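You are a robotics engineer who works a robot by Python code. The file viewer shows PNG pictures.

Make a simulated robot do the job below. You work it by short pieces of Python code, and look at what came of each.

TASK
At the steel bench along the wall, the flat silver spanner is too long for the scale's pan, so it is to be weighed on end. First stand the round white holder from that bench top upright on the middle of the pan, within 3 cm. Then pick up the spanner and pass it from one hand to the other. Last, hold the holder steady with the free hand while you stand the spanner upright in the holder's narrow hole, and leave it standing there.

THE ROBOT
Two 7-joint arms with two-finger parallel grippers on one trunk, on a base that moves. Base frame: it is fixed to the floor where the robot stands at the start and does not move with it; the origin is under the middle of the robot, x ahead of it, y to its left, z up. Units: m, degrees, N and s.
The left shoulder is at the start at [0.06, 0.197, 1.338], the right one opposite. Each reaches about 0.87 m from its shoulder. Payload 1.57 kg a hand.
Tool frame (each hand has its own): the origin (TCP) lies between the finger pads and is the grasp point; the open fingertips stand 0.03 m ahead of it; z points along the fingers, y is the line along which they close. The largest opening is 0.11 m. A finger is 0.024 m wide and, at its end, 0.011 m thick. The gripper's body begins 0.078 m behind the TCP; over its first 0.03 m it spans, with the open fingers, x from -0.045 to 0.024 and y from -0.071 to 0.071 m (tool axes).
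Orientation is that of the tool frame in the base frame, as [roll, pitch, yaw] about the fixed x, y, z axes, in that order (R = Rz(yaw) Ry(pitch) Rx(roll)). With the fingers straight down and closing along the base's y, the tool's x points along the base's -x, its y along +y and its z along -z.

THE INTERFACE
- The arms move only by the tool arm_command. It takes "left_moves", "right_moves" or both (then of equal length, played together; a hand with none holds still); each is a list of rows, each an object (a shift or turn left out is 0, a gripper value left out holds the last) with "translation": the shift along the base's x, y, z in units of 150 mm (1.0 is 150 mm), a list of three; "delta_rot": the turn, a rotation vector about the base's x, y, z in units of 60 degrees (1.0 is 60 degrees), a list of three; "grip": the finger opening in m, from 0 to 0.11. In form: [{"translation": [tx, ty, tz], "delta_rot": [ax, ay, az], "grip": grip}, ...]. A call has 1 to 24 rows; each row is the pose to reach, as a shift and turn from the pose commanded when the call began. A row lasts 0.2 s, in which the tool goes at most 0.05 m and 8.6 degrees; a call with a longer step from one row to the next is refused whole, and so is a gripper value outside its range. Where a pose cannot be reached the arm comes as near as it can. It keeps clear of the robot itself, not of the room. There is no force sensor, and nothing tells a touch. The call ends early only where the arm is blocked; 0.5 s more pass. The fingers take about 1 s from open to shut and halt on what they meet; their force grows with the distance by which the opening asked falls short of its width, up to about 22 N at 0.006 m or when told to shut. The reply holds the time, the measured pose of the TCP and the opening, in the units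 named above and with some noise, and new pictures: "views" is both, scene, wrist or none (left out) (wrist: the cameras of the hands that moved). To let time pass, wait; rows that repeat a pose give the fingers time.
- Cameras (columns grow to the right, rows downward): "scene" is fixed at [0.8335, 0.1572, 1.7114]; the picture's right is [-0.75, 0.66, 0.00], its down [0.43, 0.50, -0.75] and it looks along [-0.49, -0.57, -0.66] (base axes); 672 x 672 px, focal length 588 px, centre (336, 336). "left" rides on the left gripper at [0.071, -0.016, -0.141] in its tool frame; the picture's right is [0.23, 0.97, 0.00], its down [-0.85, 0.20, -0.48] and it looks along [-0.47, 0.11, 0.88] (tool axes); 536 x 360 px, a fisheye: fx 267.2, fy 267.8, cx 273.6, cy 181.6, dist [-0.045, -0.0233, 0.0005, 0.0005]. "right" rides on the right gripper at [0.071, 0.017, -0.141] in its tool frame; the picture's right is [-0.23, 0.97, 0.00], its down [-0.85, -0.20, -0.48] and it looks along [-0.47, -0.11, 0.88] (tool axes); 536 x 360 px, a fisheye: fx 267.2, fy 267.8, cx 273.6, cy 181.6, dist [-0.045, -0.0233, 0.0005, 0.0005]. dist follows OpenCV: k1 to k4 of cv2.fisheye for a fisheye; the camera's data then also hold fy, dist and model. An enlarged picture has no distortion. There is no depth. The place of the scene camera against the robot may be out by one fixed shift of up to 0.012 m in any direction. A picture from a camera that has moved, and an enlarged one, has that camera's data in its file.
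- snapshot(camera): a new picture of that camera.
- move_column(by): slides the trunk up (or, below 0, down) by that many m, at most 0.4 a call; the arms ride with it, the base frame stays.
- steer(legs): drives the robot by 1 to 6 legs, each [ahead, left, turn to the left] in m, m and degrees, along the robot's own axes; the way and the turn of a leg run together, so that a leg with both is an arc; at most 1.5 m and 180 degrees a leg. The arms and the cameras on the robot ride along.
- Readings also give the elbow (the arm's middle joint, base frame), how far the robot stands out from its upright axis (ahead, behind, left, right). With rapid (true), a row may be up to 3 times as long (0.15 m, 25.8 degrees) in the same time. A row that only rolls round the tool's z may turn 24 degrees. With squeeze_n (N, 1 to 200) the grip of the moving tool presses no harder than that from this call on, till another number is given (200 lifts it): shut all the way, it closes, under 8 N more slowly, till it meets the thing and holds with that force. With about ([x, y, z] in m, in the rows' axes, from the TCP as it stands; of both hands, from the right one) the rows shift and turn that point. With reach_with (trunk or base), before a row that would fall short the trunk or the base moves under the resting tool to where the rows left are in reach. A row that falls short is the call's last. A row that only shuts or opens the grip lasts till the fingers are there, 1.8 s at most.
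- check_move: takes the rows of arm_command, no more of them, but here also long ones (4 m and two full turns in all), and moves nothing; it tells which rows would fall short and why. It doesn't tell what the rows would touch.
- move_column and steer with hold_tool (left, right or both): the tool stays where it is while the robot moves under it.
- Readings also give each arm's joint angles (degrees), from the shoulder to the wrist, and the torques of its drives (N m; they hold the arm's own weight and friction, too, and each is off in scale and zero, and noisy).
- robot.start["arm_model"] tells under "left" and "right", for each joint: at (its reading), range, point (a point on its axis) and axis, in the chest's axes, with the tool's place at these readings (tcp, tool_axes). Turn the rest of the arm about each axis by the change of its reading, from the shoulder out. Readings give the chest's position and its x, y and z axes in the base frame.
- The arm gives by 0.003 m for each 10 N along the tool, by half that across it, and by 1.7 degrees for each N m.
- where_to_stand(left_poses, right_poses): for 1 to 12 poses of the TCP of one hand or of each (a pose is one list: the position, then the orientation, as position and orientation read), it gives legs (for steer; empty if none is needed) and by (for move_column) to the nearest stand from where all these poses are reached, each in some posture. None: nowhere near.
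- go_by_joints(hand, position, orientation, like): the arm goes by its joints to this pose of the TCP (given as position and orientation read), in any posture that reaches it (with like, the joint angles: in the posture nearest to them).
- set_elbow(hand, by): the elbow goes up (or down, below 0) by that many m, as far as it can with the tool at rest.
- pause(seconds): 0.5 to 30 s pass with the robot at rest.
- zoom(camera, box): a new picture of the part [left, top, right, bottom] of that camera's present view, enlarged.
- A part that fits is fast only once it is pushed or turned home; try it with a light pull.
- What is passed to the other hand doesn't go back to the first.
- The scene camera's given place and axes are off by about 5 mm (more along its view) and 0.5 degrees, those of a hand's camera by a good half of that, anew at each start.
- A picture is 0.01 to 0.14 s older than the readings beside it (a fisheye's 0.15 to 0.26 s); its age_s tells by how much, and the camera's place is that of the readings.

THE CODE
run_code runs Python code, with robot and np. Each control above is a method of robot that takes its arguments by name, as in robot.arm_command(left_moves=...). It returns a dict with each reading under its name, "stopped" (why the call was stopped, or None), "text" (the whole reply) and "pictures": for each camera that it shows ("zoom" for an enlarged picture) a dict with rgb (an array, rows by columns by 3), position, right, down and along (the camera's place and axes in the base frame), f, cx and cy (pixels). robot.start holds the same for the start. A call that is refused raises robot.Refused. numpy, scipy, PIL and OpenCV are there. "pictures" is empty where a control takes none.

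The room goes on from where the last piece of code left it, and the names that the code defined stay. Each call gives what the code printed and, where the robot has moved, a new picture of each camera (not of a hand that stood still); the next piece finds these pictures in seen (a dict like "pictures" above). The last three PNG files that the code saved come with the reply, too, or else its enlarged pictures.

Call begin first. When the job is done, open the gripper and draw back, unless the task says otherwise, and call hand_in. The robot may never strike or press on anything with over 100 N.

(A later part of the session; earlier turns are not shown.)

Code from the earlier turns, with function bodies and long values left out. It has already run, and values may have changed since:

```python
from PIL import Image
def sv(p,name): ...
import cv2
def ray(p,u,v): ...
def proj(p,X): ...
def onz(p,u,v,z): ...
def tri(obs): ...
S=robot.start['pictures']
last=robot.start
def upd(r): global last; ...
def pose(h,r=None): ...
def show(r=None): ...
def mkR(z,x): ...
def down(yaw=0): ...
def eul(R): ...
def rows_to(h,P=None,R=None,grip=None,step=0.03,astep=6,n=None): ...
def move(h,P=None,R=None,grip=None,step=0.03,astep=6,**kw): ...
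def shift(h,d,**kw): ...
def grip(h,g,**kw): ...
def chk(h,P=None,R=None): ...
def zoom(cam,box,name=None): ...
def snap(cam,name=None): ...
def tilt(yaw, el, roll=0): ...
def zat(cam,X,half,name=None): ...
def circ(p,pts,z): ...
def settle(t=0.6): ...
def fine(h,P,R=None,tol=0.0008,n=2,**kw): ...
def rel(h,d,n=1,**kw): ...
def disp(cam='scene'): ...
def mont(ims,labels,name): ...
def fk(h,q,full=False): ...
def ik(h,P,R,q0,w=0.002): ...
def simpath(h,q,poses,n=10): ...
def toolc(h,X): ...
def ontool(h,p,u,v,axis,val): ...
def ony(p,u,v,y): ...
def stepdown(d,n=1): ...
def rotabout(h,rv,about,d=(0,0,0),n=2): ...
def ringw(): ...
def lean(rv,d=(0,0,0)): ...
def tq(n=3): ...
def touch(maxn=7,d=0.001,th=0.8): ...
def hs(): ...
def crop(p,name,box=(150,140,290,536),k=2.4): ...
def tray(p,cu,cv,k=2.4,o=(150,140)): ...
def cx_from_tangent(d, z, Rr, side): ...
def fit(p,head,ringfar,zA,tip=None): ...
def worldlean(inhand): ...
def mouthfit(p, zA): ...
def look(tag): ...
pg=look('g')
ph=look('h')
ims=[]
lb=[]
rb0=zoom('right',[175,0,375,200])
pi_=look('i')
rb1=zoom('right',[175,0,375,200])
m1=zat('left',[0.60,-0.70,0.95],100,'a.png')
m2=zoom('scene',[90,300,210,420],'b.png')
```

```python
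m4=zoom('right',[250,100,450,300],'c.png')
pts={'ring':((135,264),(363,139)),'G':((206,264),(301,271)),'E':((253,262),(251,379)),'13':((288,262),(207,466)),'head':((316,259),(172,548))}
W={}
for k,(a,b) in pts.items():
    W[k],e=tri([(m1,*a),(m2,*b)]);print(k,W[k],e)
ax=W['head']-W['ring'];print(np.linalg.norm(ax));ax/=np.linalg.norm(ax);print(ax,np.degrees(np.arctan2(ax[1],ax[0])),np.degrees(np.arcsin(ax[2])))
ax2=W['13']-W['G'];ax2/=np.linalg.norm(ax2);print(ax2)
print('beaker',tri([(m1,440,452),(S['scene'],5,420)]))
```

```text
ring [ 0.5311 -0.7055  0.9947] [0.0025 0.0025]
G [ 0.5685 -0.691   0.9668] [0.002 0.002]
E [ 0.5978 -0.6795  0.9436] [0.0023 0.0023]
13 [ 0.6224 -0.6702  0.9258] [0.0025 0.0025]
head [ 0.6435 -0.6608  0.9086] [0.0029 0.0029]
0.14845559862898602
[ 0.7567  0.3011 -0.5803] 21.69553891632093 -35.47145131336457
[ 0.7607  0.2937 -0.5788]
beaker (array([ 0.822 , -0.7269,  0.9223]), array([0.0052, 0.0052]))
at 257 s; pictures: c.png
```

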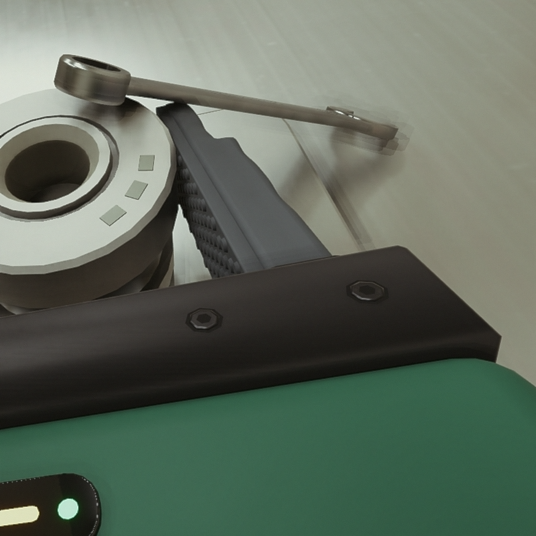

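```python
GP=W['ring']+0.10*ax;print(GP)
q=simpath('left',last['left_joint angles'],[([0.59,-0.675,1.07],down(21.7)),([GP[0],GP[1],0.951],down(21.7)),([0.57,-0.60,1.03],down(21.7)),([0.57,-0.61,1.0],down(-90)),([0.57,-0.62,0.94],down(-90)),([0.53,-0.62,1.05],down(-90)),([0.51,-0.66,1.12],tilt(-90,0,0)),([0.51,-0.716,1.07],tilt(-90,0,0)),([0.51+0.05,-0.716,1.055],tilt(-90,0,-32))])
move('left',[0.58,-0.675,1.10],down(-20),grip=0.042,step=0.02)
move('left',[GP[0],GP[1],1.02],down(21.7),step=0.015);settle(1.0);show()
m5=zoom('left',[190,20,360,220],'a.png')
m6=zoom('scene',[85,290,205,410],'b.png')
```

```text
[ 0.6068 -0.6753  0.9367]
[ 0.59  -0.675  1.07 ] [  5.  65.  39.  69. -41.  60.  59.] 0.0 elbow [ 0.3529 -0.523   1.4458]
[ 0.6068 -0.6753  0.951 ] [  0.  82.  35.  54. -44.  55.  56.] 0.0 elbow [ 0.3711 -0.5457  1.3509]
[ 0.57 -0.6   1.03] [ 14.  64.  36.  80. -44.  51.  56.] 0.0 elbow [ 0.3465 -0.4747  1.45  ]
[ 0.57 -0.61  1.  ] [ 20.  75.  51.  78. -63.  57. -46.] 0.0 elbow [ 0.3552 -0.4455  1.3971]
[ 0.57 -0.62  0.94] [ 17.  82.  48.  73. -66.  53. -45.] 0.0 elbow [ 0.3645 -0.4621  1.3556]
[ 0.53 -0.62  1.05] [ 24.  65.  54.  92. -62.  57. -39.] 0.0 elbow [ 0.336  -0.4324  1.4484]
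[ 0.51 -0.66  1.12] [ 60. 121.  86.  82. -27.  65. -98.] 0.0 elbow [ 0.221  -0.3152  1.1759]
[ 0.51  -0.716  1.07 ] [  53.  127.   85.   78.  -29.   61. -103.] 0.0 elbow [ 0.2351 -0.3506  1.1502]
[ 0.56  -0.716  1.055] [ 39. 122.  86.  57. -18.  68. -79.] 0.0 elbow [ 0.2844 -0.3881  1.1725]
t 261.9 stopped None base [-0.0008, -0.7279, 0.4] chest [0.0028, -0.727, 1.3408] out [0.662, 0.299, 0.285, 0.316]
  left [0.6065, -0.676, 1.0192] [-179.9, -0.3, -158.4] gap 0.0422 q [3.8, 73.2, 38.7, 61.7, -44.4, 58.4, 57.8] tq [-0.95, -13.02, 2.56, -4.63, -0.16, -0.12, 0.07] elb [0.3654, -0.5321, 1.404]
  right [0.5108, -0.7284, 0.9713] [179.6, -70.3, 90.2] gap 0.0724 q [12.0, 85.3, 10.5, 76.0, 68.9, 65.3, 22.3] tq [-0.19, -15.17, 1.85, -1.73, 0.15, 0.61, -0.03] elb [0.3695, -0.9829, 1.3318]
at 262 s; pictures: scene, left, a.png, b.png
```

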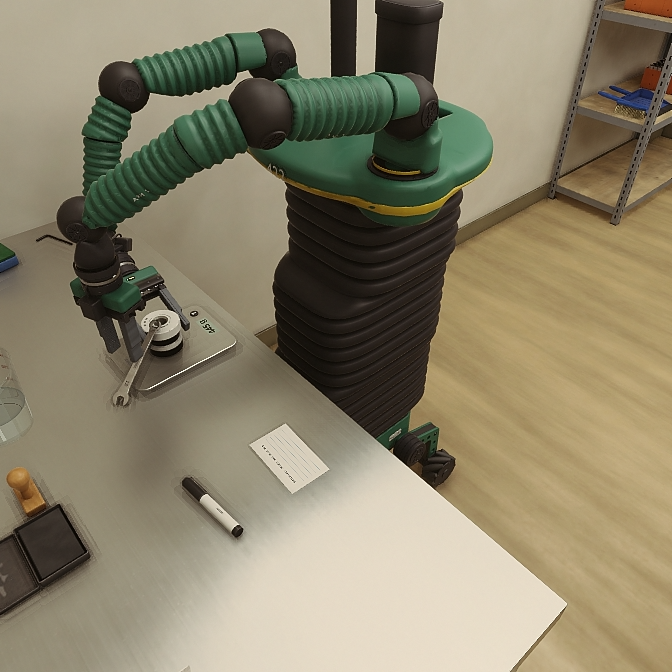

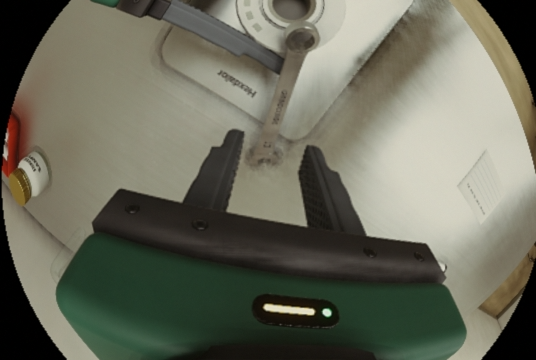

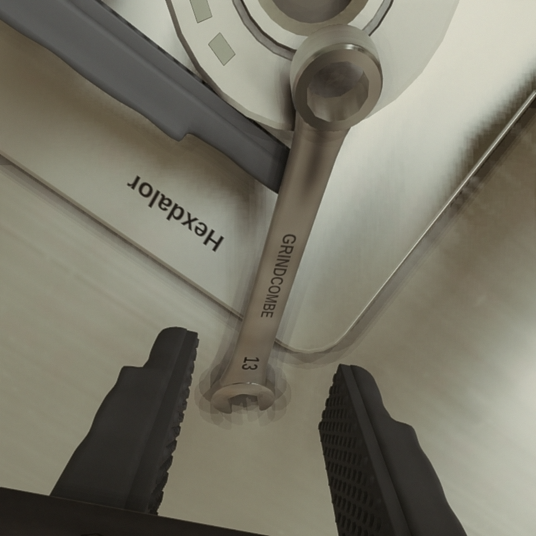

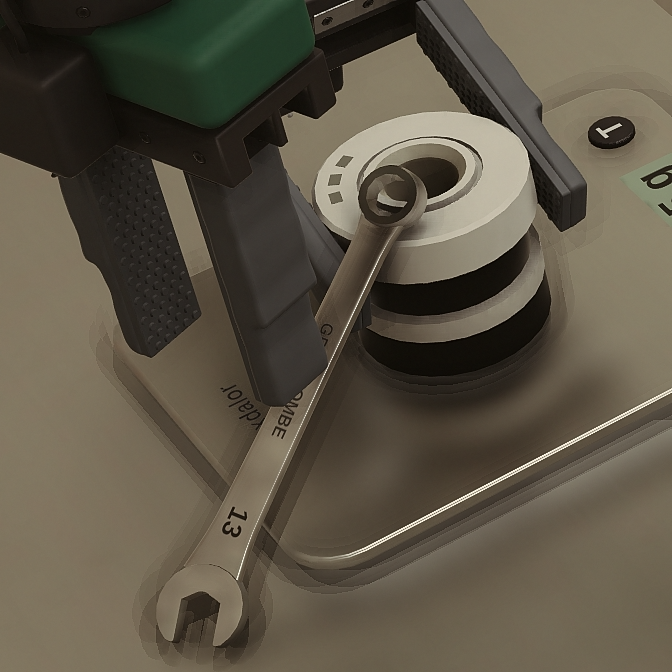

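```python
for k,a in {'ring':(338,89),'G':(289,240),'E':(267,314),'13':(251,363)}.items():
    X=onz(m5,*a,W[k][2]+(0.003 if k=='ring' else 0));X2,e=tri([(m5,*a),(m1,*pts[k][0])]);print(k,toolc('left',X),X2,e,toolc('left',X2))
move('left',[GP[0],GP[1],0.975],down(21.7),step=0.008);settle()
move('left',[GP[0],GP[1],0.954],down(21.7),step=0.005);settle();show()
m7=zoom('left',[190,20,360,220],'a.png')
m8=zoom('scene',[85,300,205,420],'b.png')
mont([disp('scene')],['low'],'c.png')
```

```text
ring [ 0.0821 -0.0003  0.0219] [ 0.5295 -0.7059  0.9888] [0.0003 0.0003] [0.0824 0.0006 0.0308]
G [ 0.042  -0.0006  0.0526] [ 0.5683 -0.6913  0.96  ] [0.0001 0.0001] [ 0.0409 -0.0001  0.0594]
E [ 0.0113 -0.0002  0.0757] [ 0.5976 -0.6794  0.9364] [0.0003 0.0003] [0.009  0.0003 0.0828]
13 [-0.0152 -0.0006  0.0933] [ 0.6229 -0.6698  0.9181] [0. 0.] [-0.0181 -0.0001  0.101 ]
t 266.0 stopped None base [-0.0008, -0.7279, 0.4] chest [0.0027, -0.727, 1.3408] out [0.664, 0.299, 0.285, 0.316]
  left [0.6087, -0.6749, 0.9535] [-179.9, 0.1, -158.4] gap 0.0422 q [1.1, 81.7, 35.7, 55.1, -45.1, 54.4, 56.3] tq [-0.83, -13.45, 2.19, -4.35, -0.22, -0.12, 0.11] elb [0.3683, -0.5441, 1.3557]
  right [0.5108, -0.7284, 0.9713] [179.6, -70.3, 90.2] gap 0.0724 q [12.0, 85.2, 10.5, 76.0, 69.0, 65.2, 22.3] tq [-0.29, -15.12, 1.91, -2.07, 0.14, 0.58, -0.02] elb [0.3695, -0.9829, 1.3318]
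at 266 s; pictures: scene, left, a.png, b.png, c.png
```

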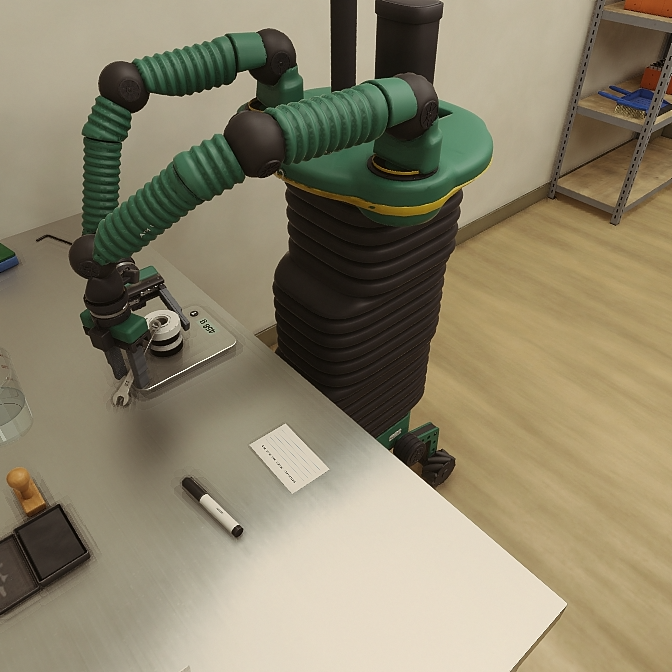

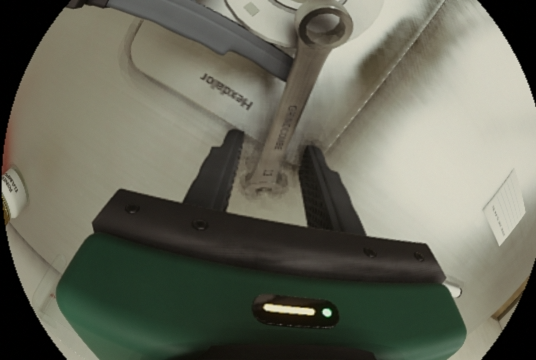

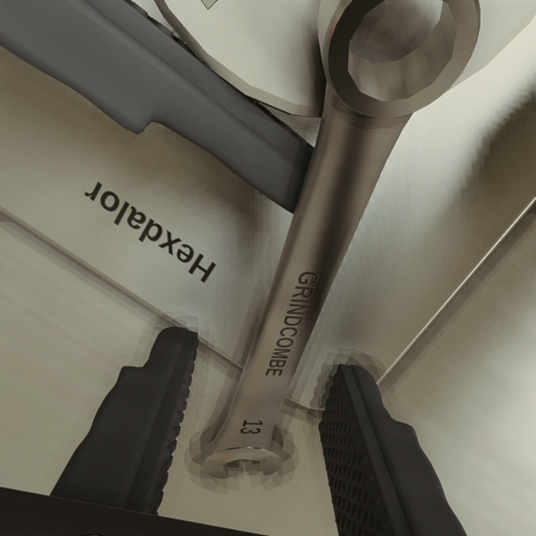

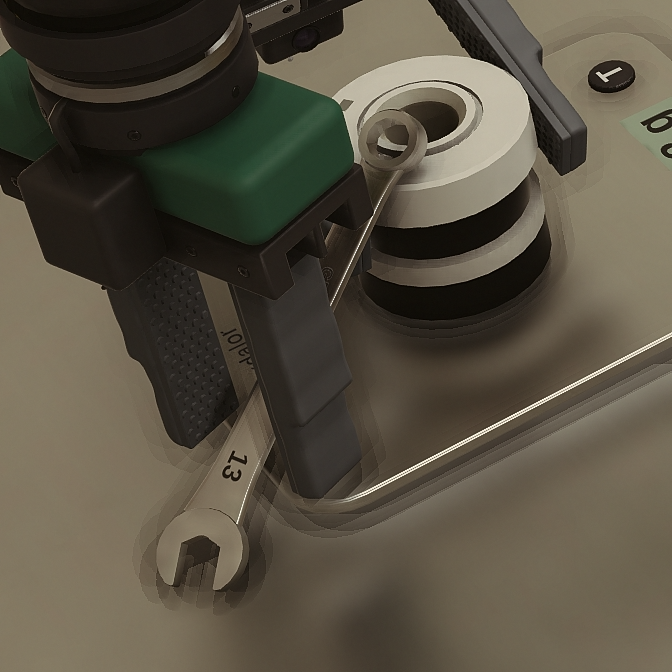

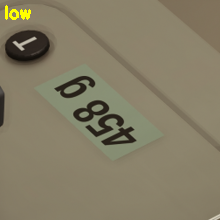

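```python
ims=[];lb=[]
rel('left',[-0.004,-0.001,-0.003],n=2);settle();print(pose('left')[0]);ims.append(disp('scene'));lb.append('down')
grip('left',0.022);settle();m9=zoom('left',[190,20,360,220]);
grip('left',0.0);settle();show();ims.append(disp('scene'));lb.append('shut')
m10=zoom('left',[190,0,380,220])
rel('left',[0.002,0.001,0.012],n=4);settle();show();ims.append(disp('scene'));lb.append('lifted')
m11=zoom('left',[190,0,380,220])
Image.fromarray(np.hstack([m10['rgb'],m11['rgb']]).astype(np.uint8)).save('a.png')
m8=zoom('scene',[85,295,205,415],'b.png');mont(ims,lb,'c.png')
```

```text
[ 0.6039 -0.6759  0.952 ]
t 269.6 stopped None base [-0.0008, -0.7279, 0.4] chest [0.0027, -0.727, 1.3408] out [0.66, 0.299, 0.285, 0.316]
  left [0.6049, -0.6762, 0.9511] [180.0, 0.1, -158.3] gap 0.0137 q [1.1, 81.4, 35.2, 56.4, -45.2, 53.6, 57.1] tq [-0.9, -12.8, 2.36, -3.67, -0.05, -0.08, 0.06] elb [0.3705, -0.543, 1.3598]
  right [0.5107, -0.7283, 0.9713] [179.6, -70.3, 90.2] gap 0.0724 q [12.0, 85.2, 10.5, 76.0, 68.9, 65.3, 22.3] tq [-0.22, -15.12, 1.9, -1.96, 0.17, 0.59, -0.01] elb [0.3695, -0.9829, 1.3318]
t 271.4 stopped None base [-0.0008, -0.7279, 0.4] chest [0.0028, -0.727, 1.3408] out [0.662, 0.299, 0.285, 0.316]
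  left [0.6079, -0.6746, 0.9642] [180.0, 0.0, -158.4] gap 0.0137 q [1.4, 80.0, 35.5, 57.0, -44.6, 54.5, 56.7] tq [-1.09, -13.71, 2.37, -4.31, -0.22, -0.15, 0.07] elb [0.3688, -0.5454, 1.3659]
  right [0.5107, -0.7283, 0.9713] [179.6, -70.3, 90.2] gap 0.0724 q [12.0, 85.2, 10.5, 76.0, 68.9, 65.2, 22.3] tq [-0.11, -15.2, 1.87, -2.1, 0.24, 0.56, -0.01] elb [0.3695, -0.9829, 1.3318]
at 271 s; pictures: scene, left, a.png, b.png, c.png
```

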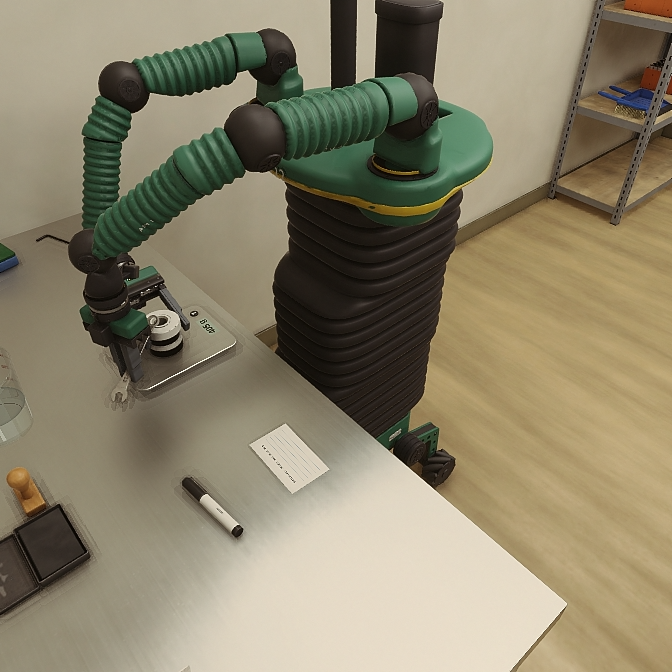

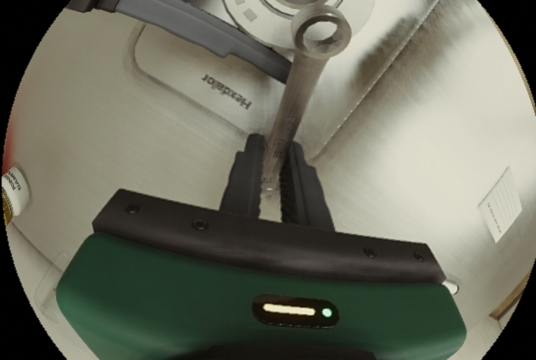

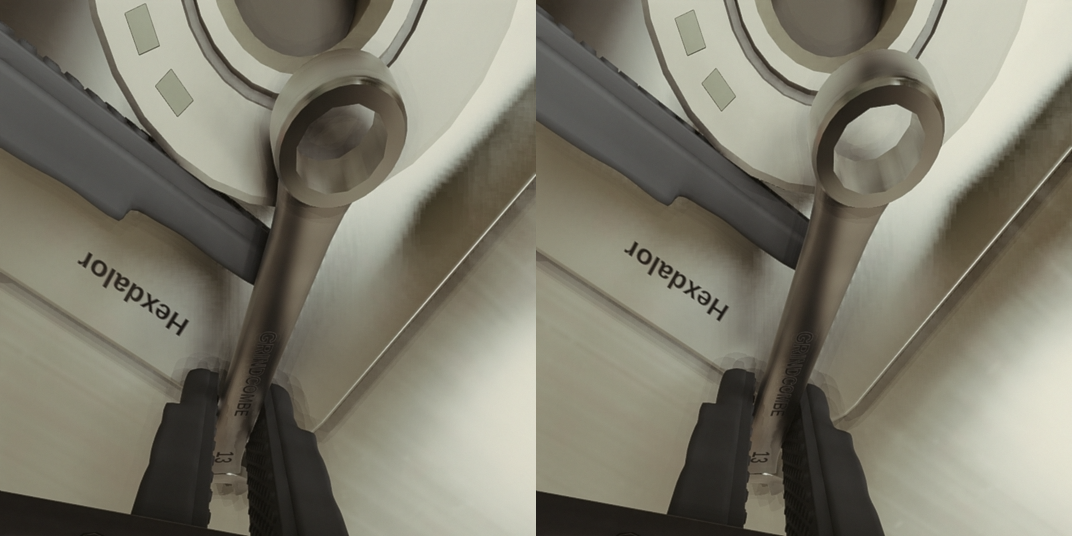

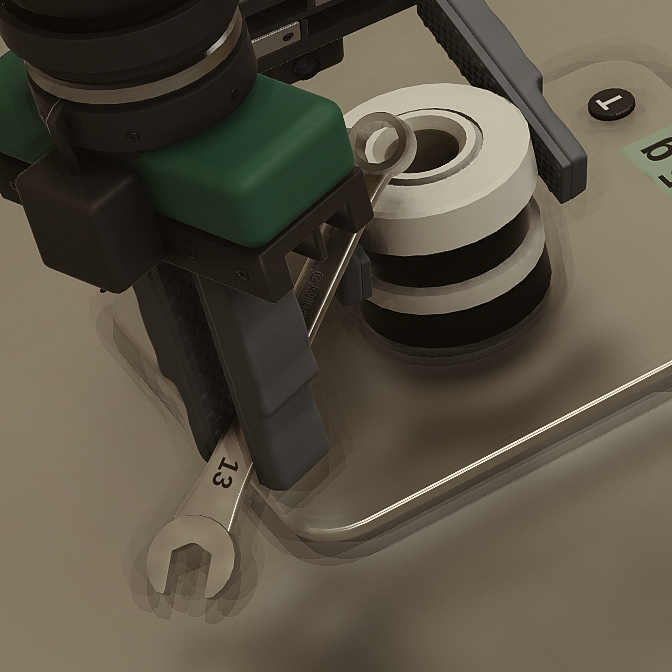

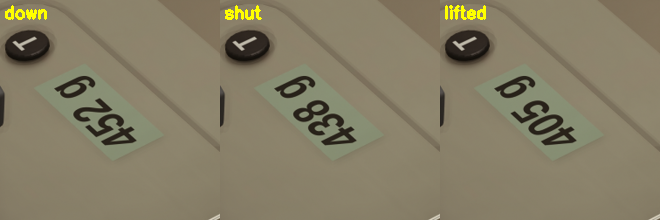

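```python
move('left',[0.605,-0.655,1.0],down(21.7),step=0.008)
move('left',[0.585,-0.61,1.0],down(-35),step=0.01,astep=4.5)
move('left',[0.585,-0.615,1.0],down(-90),step=0.01,astep=4.5)
fine('left',[0.585,-0.622,0.972],down(-90),step=0.006,tol=0.002,n=1);show()
n1=zoom('left',[190,0,380,220],'a.png')
n2=zat('scene',[0.585,-0.62,0.96],60,'b.png')
n3=zoom('right',[270,60,430,220],'c.png')
```

```text
pos err [-0.0006 -0.0017  0.0024] time: 276.1
left_position: [0.5856, -0.6083, 0.9976]
left_orientation: [180.0, 0.1, 145.5]
left_finger_gap: 0.0137
left_joint angles: [16.7, 72.8, 44.5, 74.1, -55.0, 54.8, 4.2]
left_joint torques: [-0.74, -12.27, 3.49, -4.38, -0.12, -0.13, 0.04]
left_elbow: [0.3557, -0.462, 1.4051]
right_position: [
fine left [ 0.5845 -0.6219  0.9725] [-179.8, -0.1, 89.9] gap 0.0137
t 281.1 stopped None base [-0.0008, -0.7279, 0.4] chest [0.0014, -0.7277, 1.3416] out [0.643, 0.299, 0.34, 0.315]
  left [0.5845, -0.6219, 0.9725] [-179.8, -0.1, 89.9] gap 0.0137 q [16.8, 80.0, 49.7, 71.0, -63.7, 57.0, -47.8] tq [-0.74, -12.39, 3.7, -3.18, -0.3, -0.13, 0.09] elb [0.365, -0.4652, 1.3726]
  right [0.5109, -0.728, 0.9713] [179.6, -70.3, 90.2] gap 0.0724 q [12.0, 85.4, 10.5, 75.8, 68.9, 65.3, 22.3] tq [-0.11, -15.01, 1.92, -1.66, 0.09, 0.55, -0.03] elb [0.3663, -0.9821, 1.332]
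at 281 s; pictures: scene, left, a.png, b.png, c.png
```

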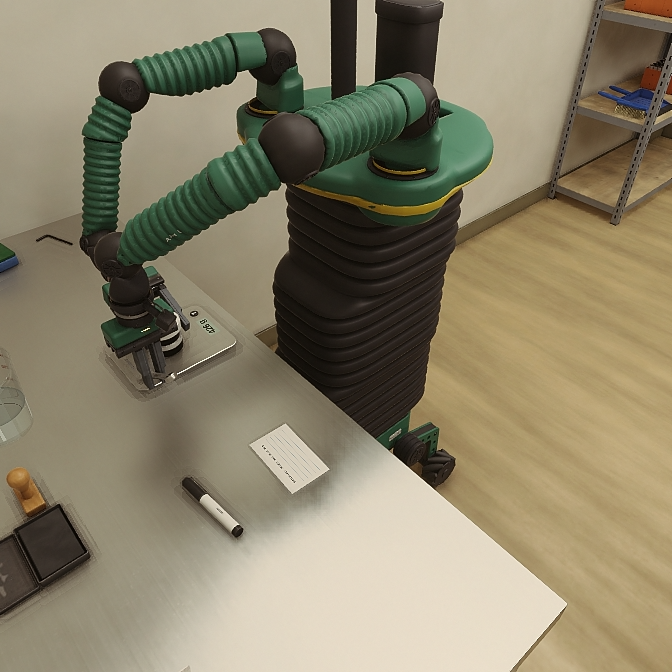

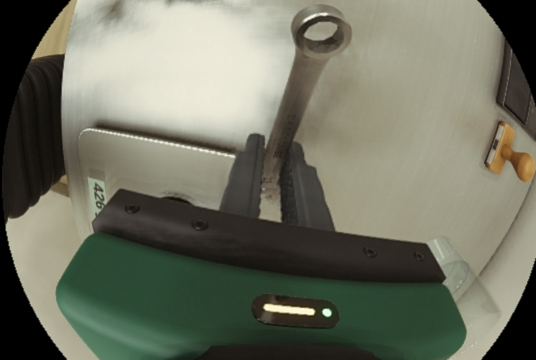

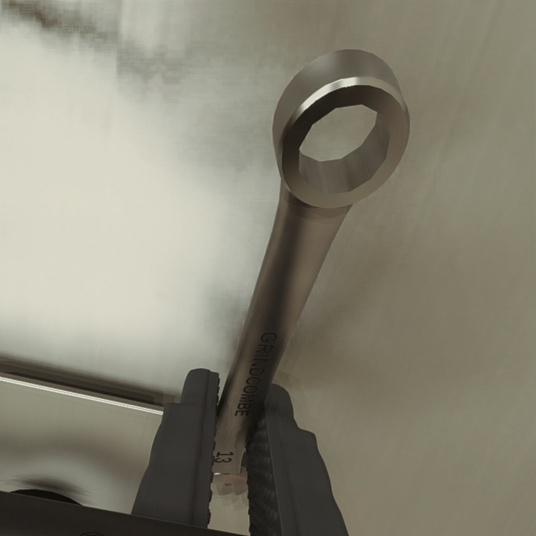

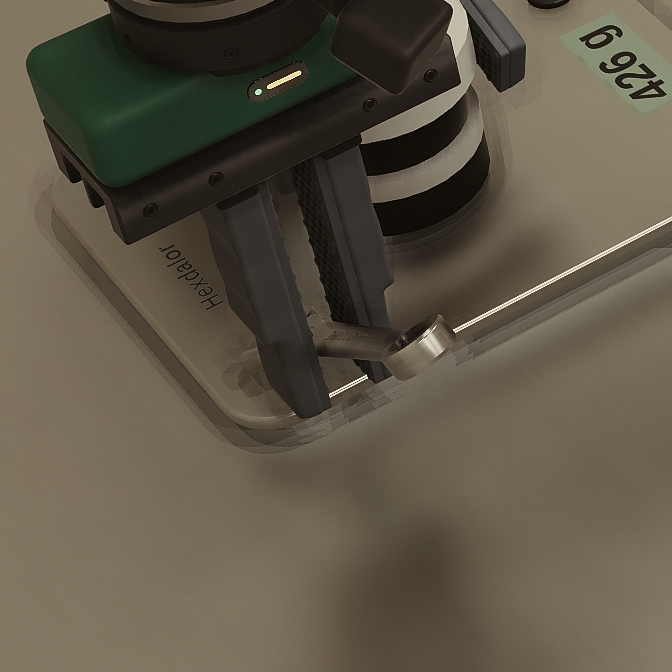

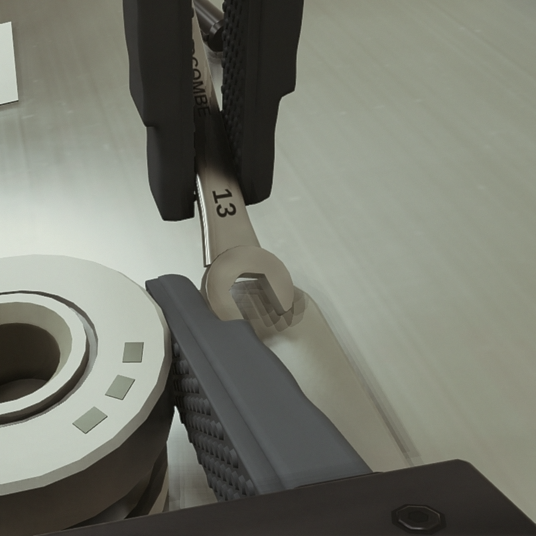

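```python
ims=[];lb=[];im2=[]
def small(p,n=260): return cv2.resize(np.asarray(p['rgb']).astype(np.uint8),(n,n),interpolation=cv2.INTER_AREA)
for d in ([0,0,-0.007],[0,0.002,-0.005],[0,0.002,-0.005],[0,0.001,-0.005]):
    rel('left',d,n=3);settle(0.5);print(pose('left')[0],last['left_finger_gap'],last['left_joint torques'])
    ims.append(disp('scene'));lb.append(pose('left')[0][2]);im2.append(small(zat('scene',[0.585,-0.60,0.94],45)))
mont(ims,lb,'c.png');mont(im2,lb,'b.png')
n3=zoom('right',[270,60,430,220],'a.png')
```

```text
[ 0.5838 -0.6211  0.9655] 0.0136 [-0.73, -12.06, 3.58, -3.1, -0.25, -0.08, 0.08]
[ 0.5843 -0.6186  0.96  ] 0.0136 [-0.71, -12.17, 3.33, -2.86, -0.43, 0.02, 0.06]
[ 0.5834 -0.6182  0.9547] 0.0136 [-1.19, -12.25, 3.84, -2.76, -0.22, -0.09, 0.12]
[ 0.5837 -0.6168  0.9499] 0.0136 [-1.24, -12.03, 3.73, -2.52, -0.2, -0.11, 0.08]
at 287 s; pictures: scene, left, c.png, b.png, a.png
```

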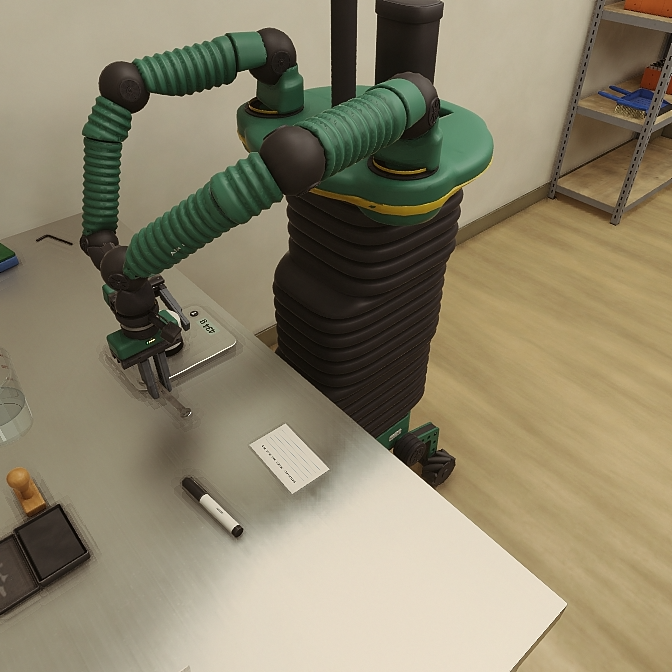

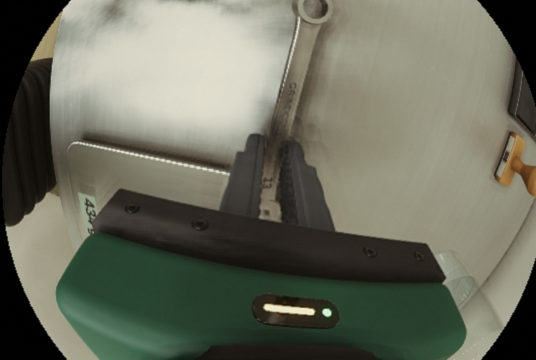

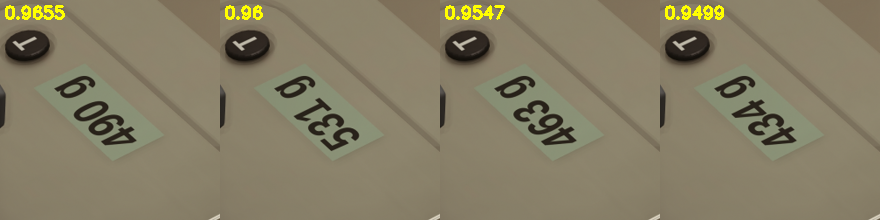

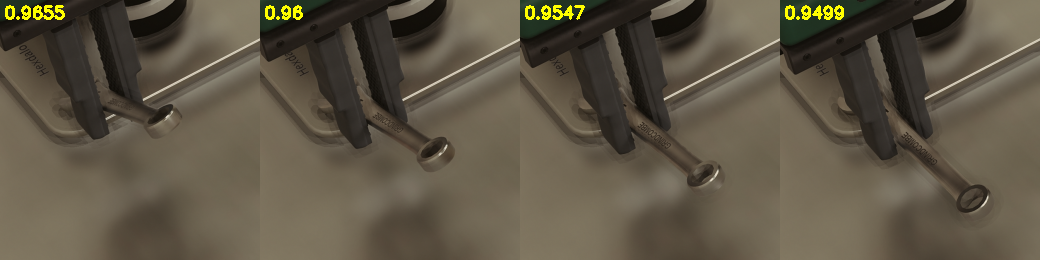

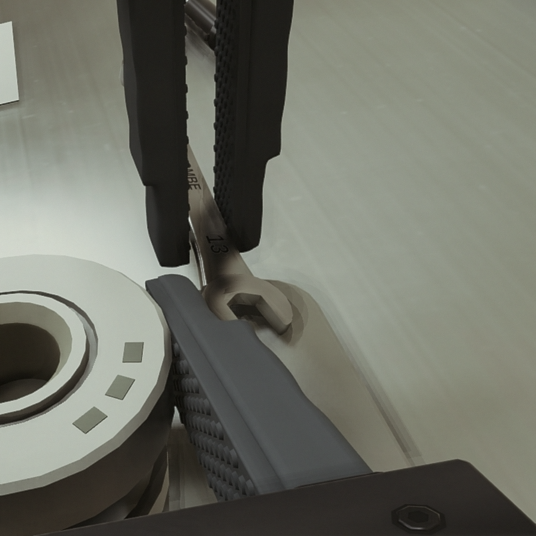

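```python
ims=[];lb=[]
for d in ([0,0.0005,-0.005],[0,0,-0.004]):
    rel('left',d,n=3);settle(0.5);print(pose('left')[0],last['left_finger_gap'],last['left_joint torques'])
    ims.append(disp('scene'));lb.append(pose('left')[0][2])
mont(ims,lb,'c.png')
n4=zoom('left',[190,0,410,220],'a.png')
n5=zat('scene',[0.585,-0.59,0.93],50,'b.png')
```

```text
[ 0.5848 -0.6172  0.9459] 0.0137 [-0.82, -12.55, 3.58, -2.71, -0.23, -0.01, 0.06]
[ 0.5846 -0.6155  0.9419] 0.0137 [-1.0, -12.56, 3.67, -3.32, -0.35, -0.05, 0.13]
at 290 s; pictures: scene, left, c.png, a.png, b.png
```

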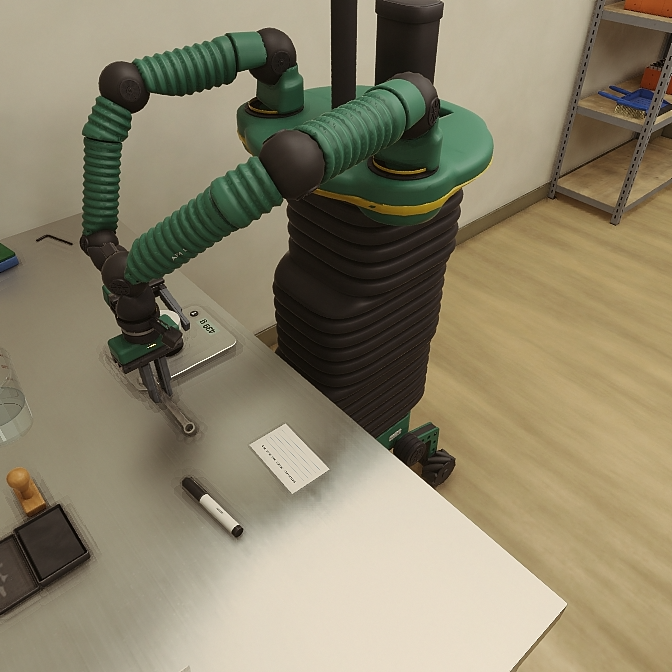

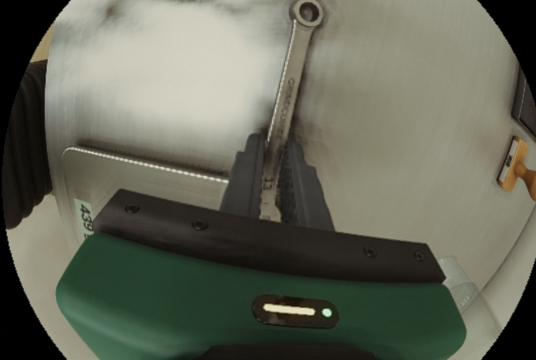

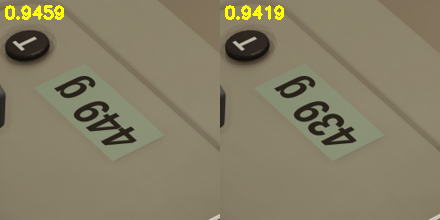

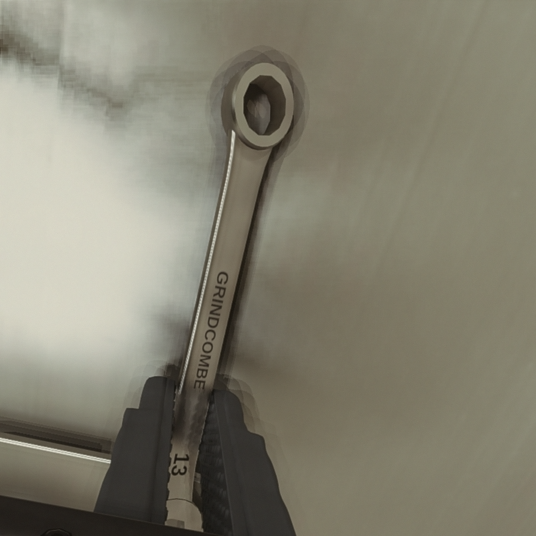

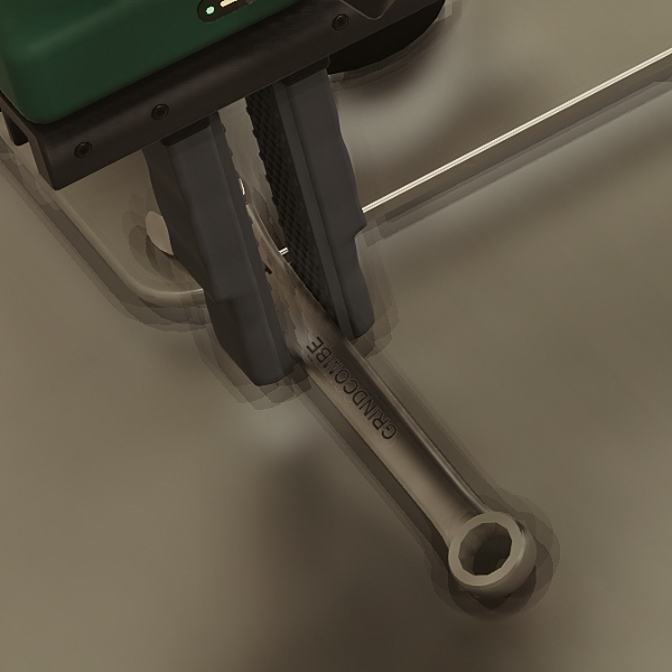

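```python
for k,a,b in [('ring',(263,104),(483,551)),('G',(222,279),(390,433)),('E',(199,384),(314,344))]:
    X,e=tri([(n4,*a),(n5,*b)]);print(k,X,e,toolc('left',X))
rel('left',[0,0.004,0.03],n=5);settle()
n6=zoom('left',[190,0,410,220])
move('left',[0.54,-0.60,1.04],down(-90),step=0.008);settle();show()
n7=zoom('left',[190,0,410,220])
Image.fromarray(np.hstack([n6['rgb'],n7['rgb']]).astype(np.uint8)).save('a.png')
chk('left',[0.51,-0.61,1.10],tilt(-90,0,0))
```

```text
ring [ 0.5855 -0.514   0.9115] [0.0031 0.0031] [0.1014 0.0005 0.0306]
G [ 0.5851 -0.5633  0.9145] [0.0024 0.0024] [0.0522 0.0003 0.0275]
E [ 0.5859 -0.6003  0.9191] [0.0028 0.0028] [0.0152 0.0013 0.0228]
t 294.8 stopped None base [-0.0008, -0.7279, 0.4] chest [0.002, -0.7277, 1.3416] out [0.598, 0.299, 0.382, 0.315]
  left [0.5402, -0.6012, 1.0414] [179.7, 0.3, 90.2] gap 0.0137 q [26.7, 67.3, 53.7, 90.8, -63.2, 56.1, -41.4] tq [-0.99, -11.25, 4.7, -3.26, -0.37, -0.16, 0.11] elb [0.3345, -0.4248, 1.4422]
  right [0.5106, -0.7279, 0.9713] [179.7, -70.1, 90.2] gap 0.0724 q [12.0, 85.4, 10.5, 75.8, 68.9, 65.3, 22.3] tq [-0.29, -15.58, 2.01, -2.26, 0.27, 0.55, -0.04] elb [0.3685, -0.9818, 1.3304]
every row is in reach
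at 295 s; pictures: scene, left, a.png
```

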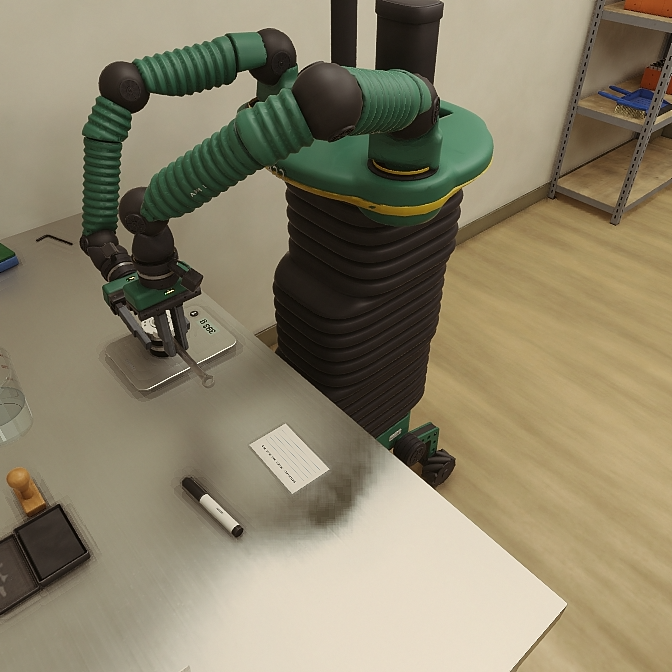

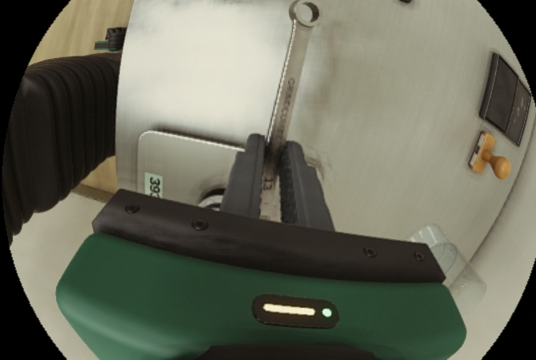

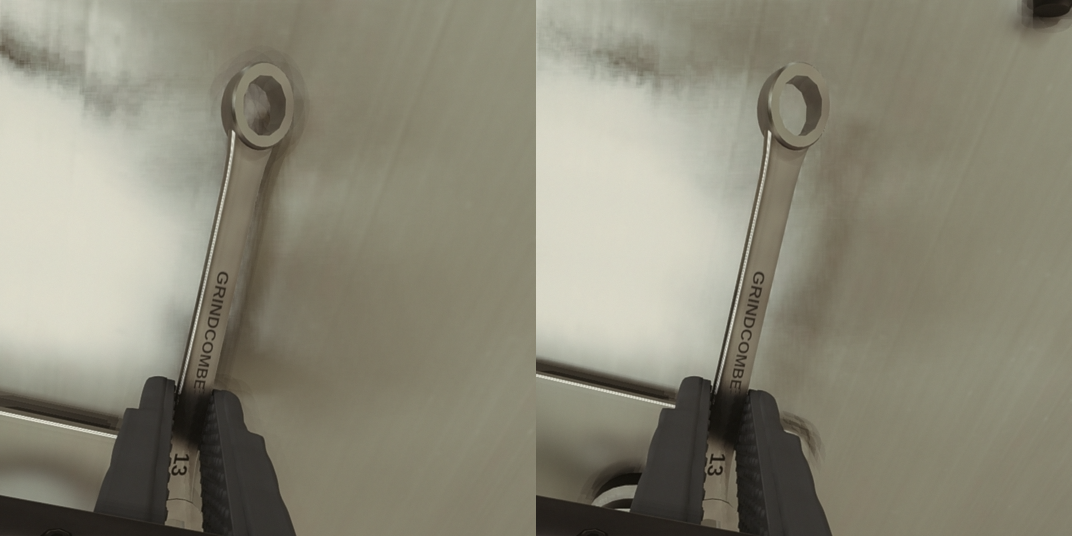

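```python
move('left',[0.578,-0.617,0.975],down(-90),step=0.01)
fine('left',[0.578,-0.621,0.950],down(-90),step=0.005,tol=0.002,n=1)
ims=[];lb=[];im2=[]
for d in ([0,0,-0.004],[0,0,-0.003],[0,0,-0.002]):
    rel('left',d,n=2);settle(0.5);print(pose('left')[0],last['left_finger_gap'],last['left_joint torques'])
    ims.append(disp('scene'));lb.append(pose('left')[0][2]);im2.append(small(zat('scene',[0.58,-0.58,0.92],45),330))
mont(ims,lb,'c.png');mont(im2,lb,'b.png')
```

```text
fine left [ 0.5766 -0.6213  0.9511] [179.8, 0.0, 89.8] gap 0.0137
[ 0.5783 -0.6192  0.9473] 0.0137 [-0.83, -12.71, 3.87, -2.98, -0.29, -0.09, 0.03]
[ 0.5773 -0.6197  0.9428] 0.0137 [-0.93, -12.53, 3.7, -2.93, -0.31, -0.1, 0.08]
[ 0.5768 -0.621   0.942 ] 0.0137 [-1.26, -11.08, 3.26, -2.4, -0.15, -0.25, 0.04]
at 302 s; pictures: scene, left, c.png, b.png
```

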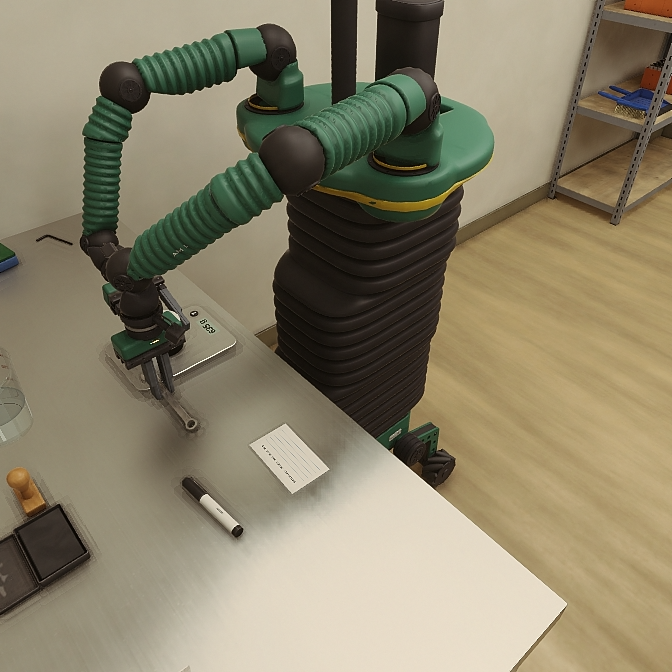

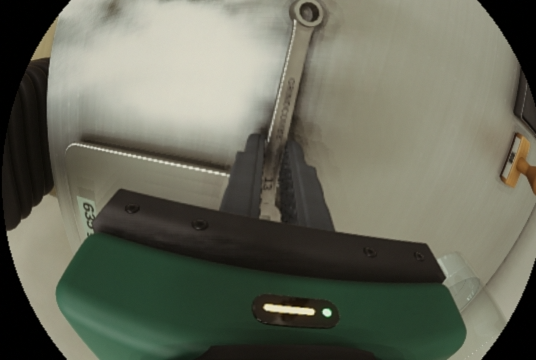

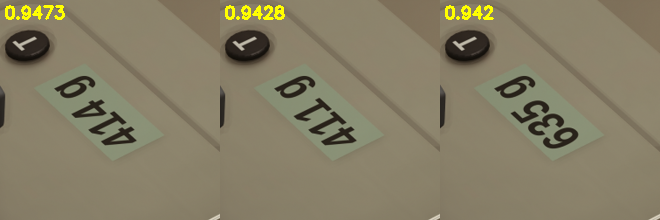

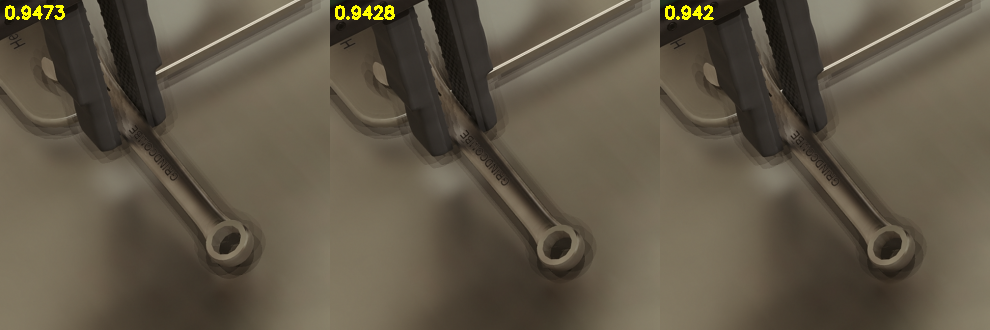

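```python
grip('left',0.034);settle()
o1=zoom('left',[190,0,410,220])
p=pose('left')[0];print(p)
rel('left',[0,0.0005,0.9335-p[2]],n=3);settle();show()
o2=zoom('left',[190,0,410,220])
Image.fromarray(np.hstack([o1['rgb'],o2['rgb']]).astype(np.uint8)).save('a.png')
n5=zat('scene',[0.58,-0.59,0.93],50,'b.png');mont([disp('scene')],['deep'],'c.png')
```

```text
[ 0.5771 -0.6213  0.9411]
t 305.2 stopped None base [-0.0008, -0.7279, 0.4] chest [0.0033, -0.7277, 1.3495] out [0.634, 0.299, 0.339, 0.314]
  left [0.5765, -0.6206, 0.9339] [179.7, 0.0, 89.8] gap 0.0336 q [16.4, 85.4, 48.3, 69.7, -68.2, 53.3, -46.0] tq [-0.63, -11.78, 3.43, -2.83, -0.26, -0.12, 0.07] elb [0.3635, -0.4664, 1.3513]
  right [0.5106, -0.7279, 0.9713] [179.8, -70.2, 90.2] gap 0.0724 q [11.8, 87.0, 10.4, 74.2, 68.8, 65.5, 22.3] tq [-0.03, -15.52, 1.84, -2.31, 0.29, 0.56, -0.03] elb [0.3662, -0.979, 1.3344]
at 305 s; pictures: scene, left, a.png, b.png, c.png
```

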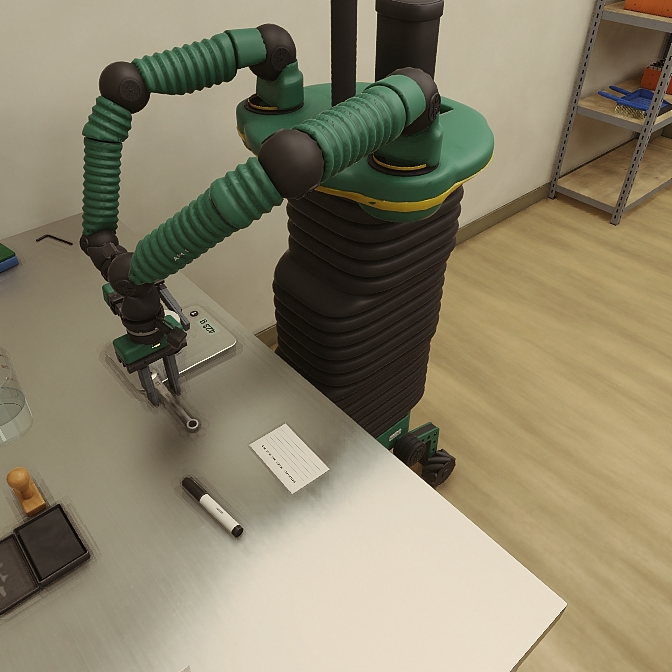

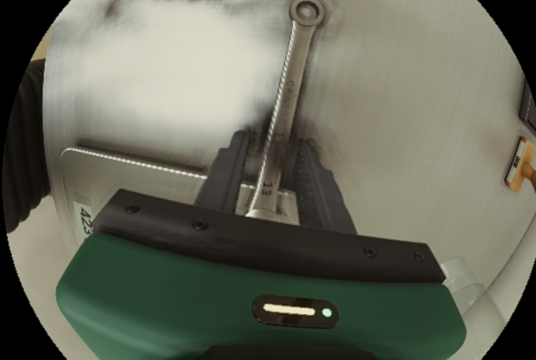

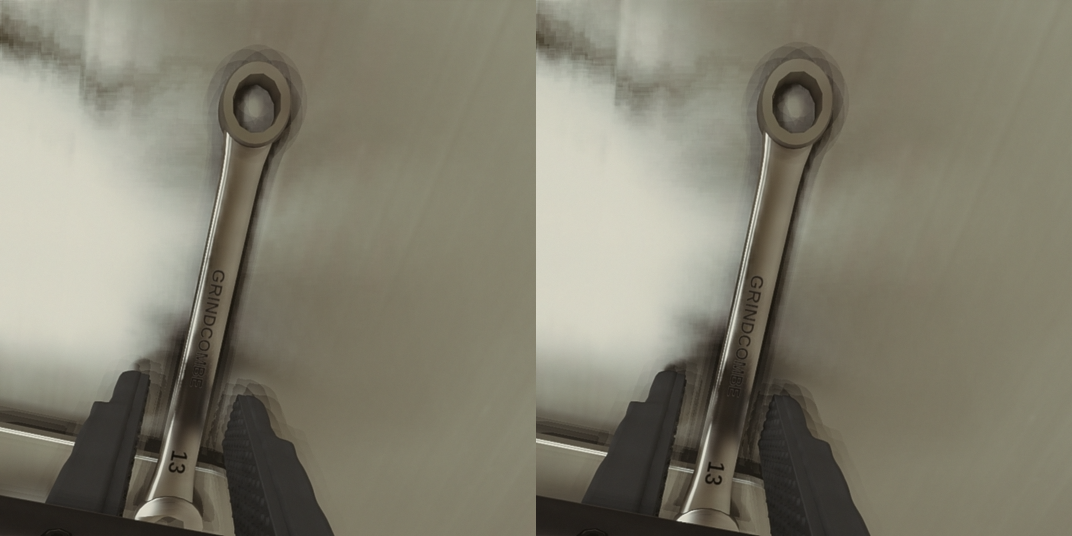

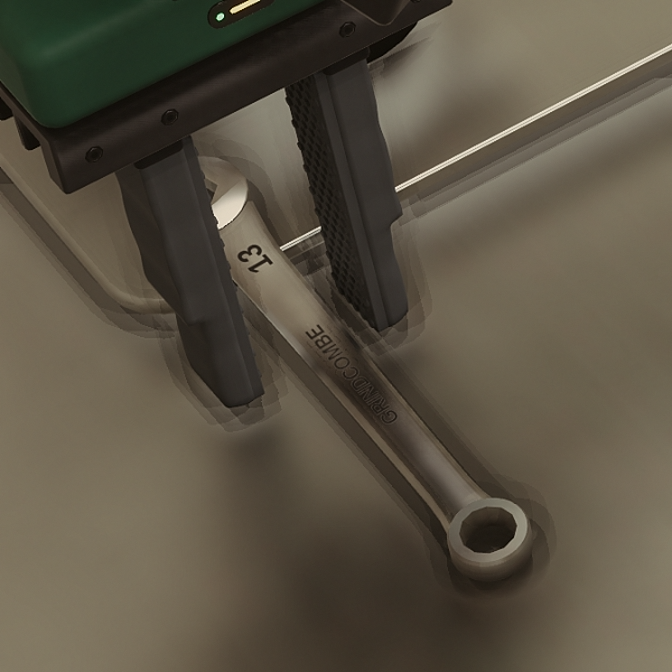

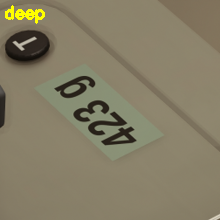

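```python
grip('left',0.02);grip('left',0.0);settle();show()
o3=zoom('left',[190,0,410,220])
rel('left',[0,0.004,0.03],n=5);settle();show()
o4=zoom('left',[190,0,410,220])
Image.fromarray(np.hstack([o3['rgb'],o4['rgb']]).astype(np.uint8)).save('a.png')
n5=zat('scene',[0.58,-0.59,0.95],50,'b.png')
```

```text
t 307.0 stopped None base [-0.0008, -0.7279, 0.4] chest [0.0033, -0.7277, 1.3495] out [0.634, 0.299, 0.339, 0.314]
  left [0.5767, -0.6204, 0.9336] [179.8, 0.0, 89.8] gap 0.0136 q [16.4, 85.5, 48.3, 69.5, -68.1, 53.4, -46.2] tq [-0.89, -12.56, 4.01, -2.69, -0.27, -0.12, 0.07] elb [0.3632, -0.4654, 1.3501]
  right [0.5106, -0.7279, 0.9713] [179.8, -70.2, 90.2] gap 0.0724 q [11.8, 87.0, 10.4, 74.2, 68.8, 65.5, 22.3] tq [0.12, -15.49, 2.02, -2.35, 0.33, 0.52, -0.03] elb [0.3662, -0.979, 1.3344]
t 309.0 stopped None base [-0.0008, -0.7279, 0.4] chest [0.0033, -0.7277, 1.3495] out [0.635, 0.299, 0.346, 0.314]
  left [0.5774, -0.6166, 0.9631] [179.8, 0.0, 89.8] gap 0.0136 q [17.9, 81.6, 49.2, 72.7, -66.4, 54.9, -46.2] tq [-1.13, -12.89, 3.95, -3.1, -0.28, -0.15, 0.1] elb [0.3644, -0.4587, 1.3719]
  right [0.5106, -0.7279, 0.9713] [179.8, -70.2, 90.2] gap 0.0724 q [11.8, 87.0, 10.4, 74.2, 68.8, 65.5, 22.3] tq [0.12, -15.4, 1.83, -2.25, 0.28, 0.51, -0.03] elb [0.3662, -0.979, 1.3344]
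at 309 s; pictures: scene, left, a.png, b.png
```

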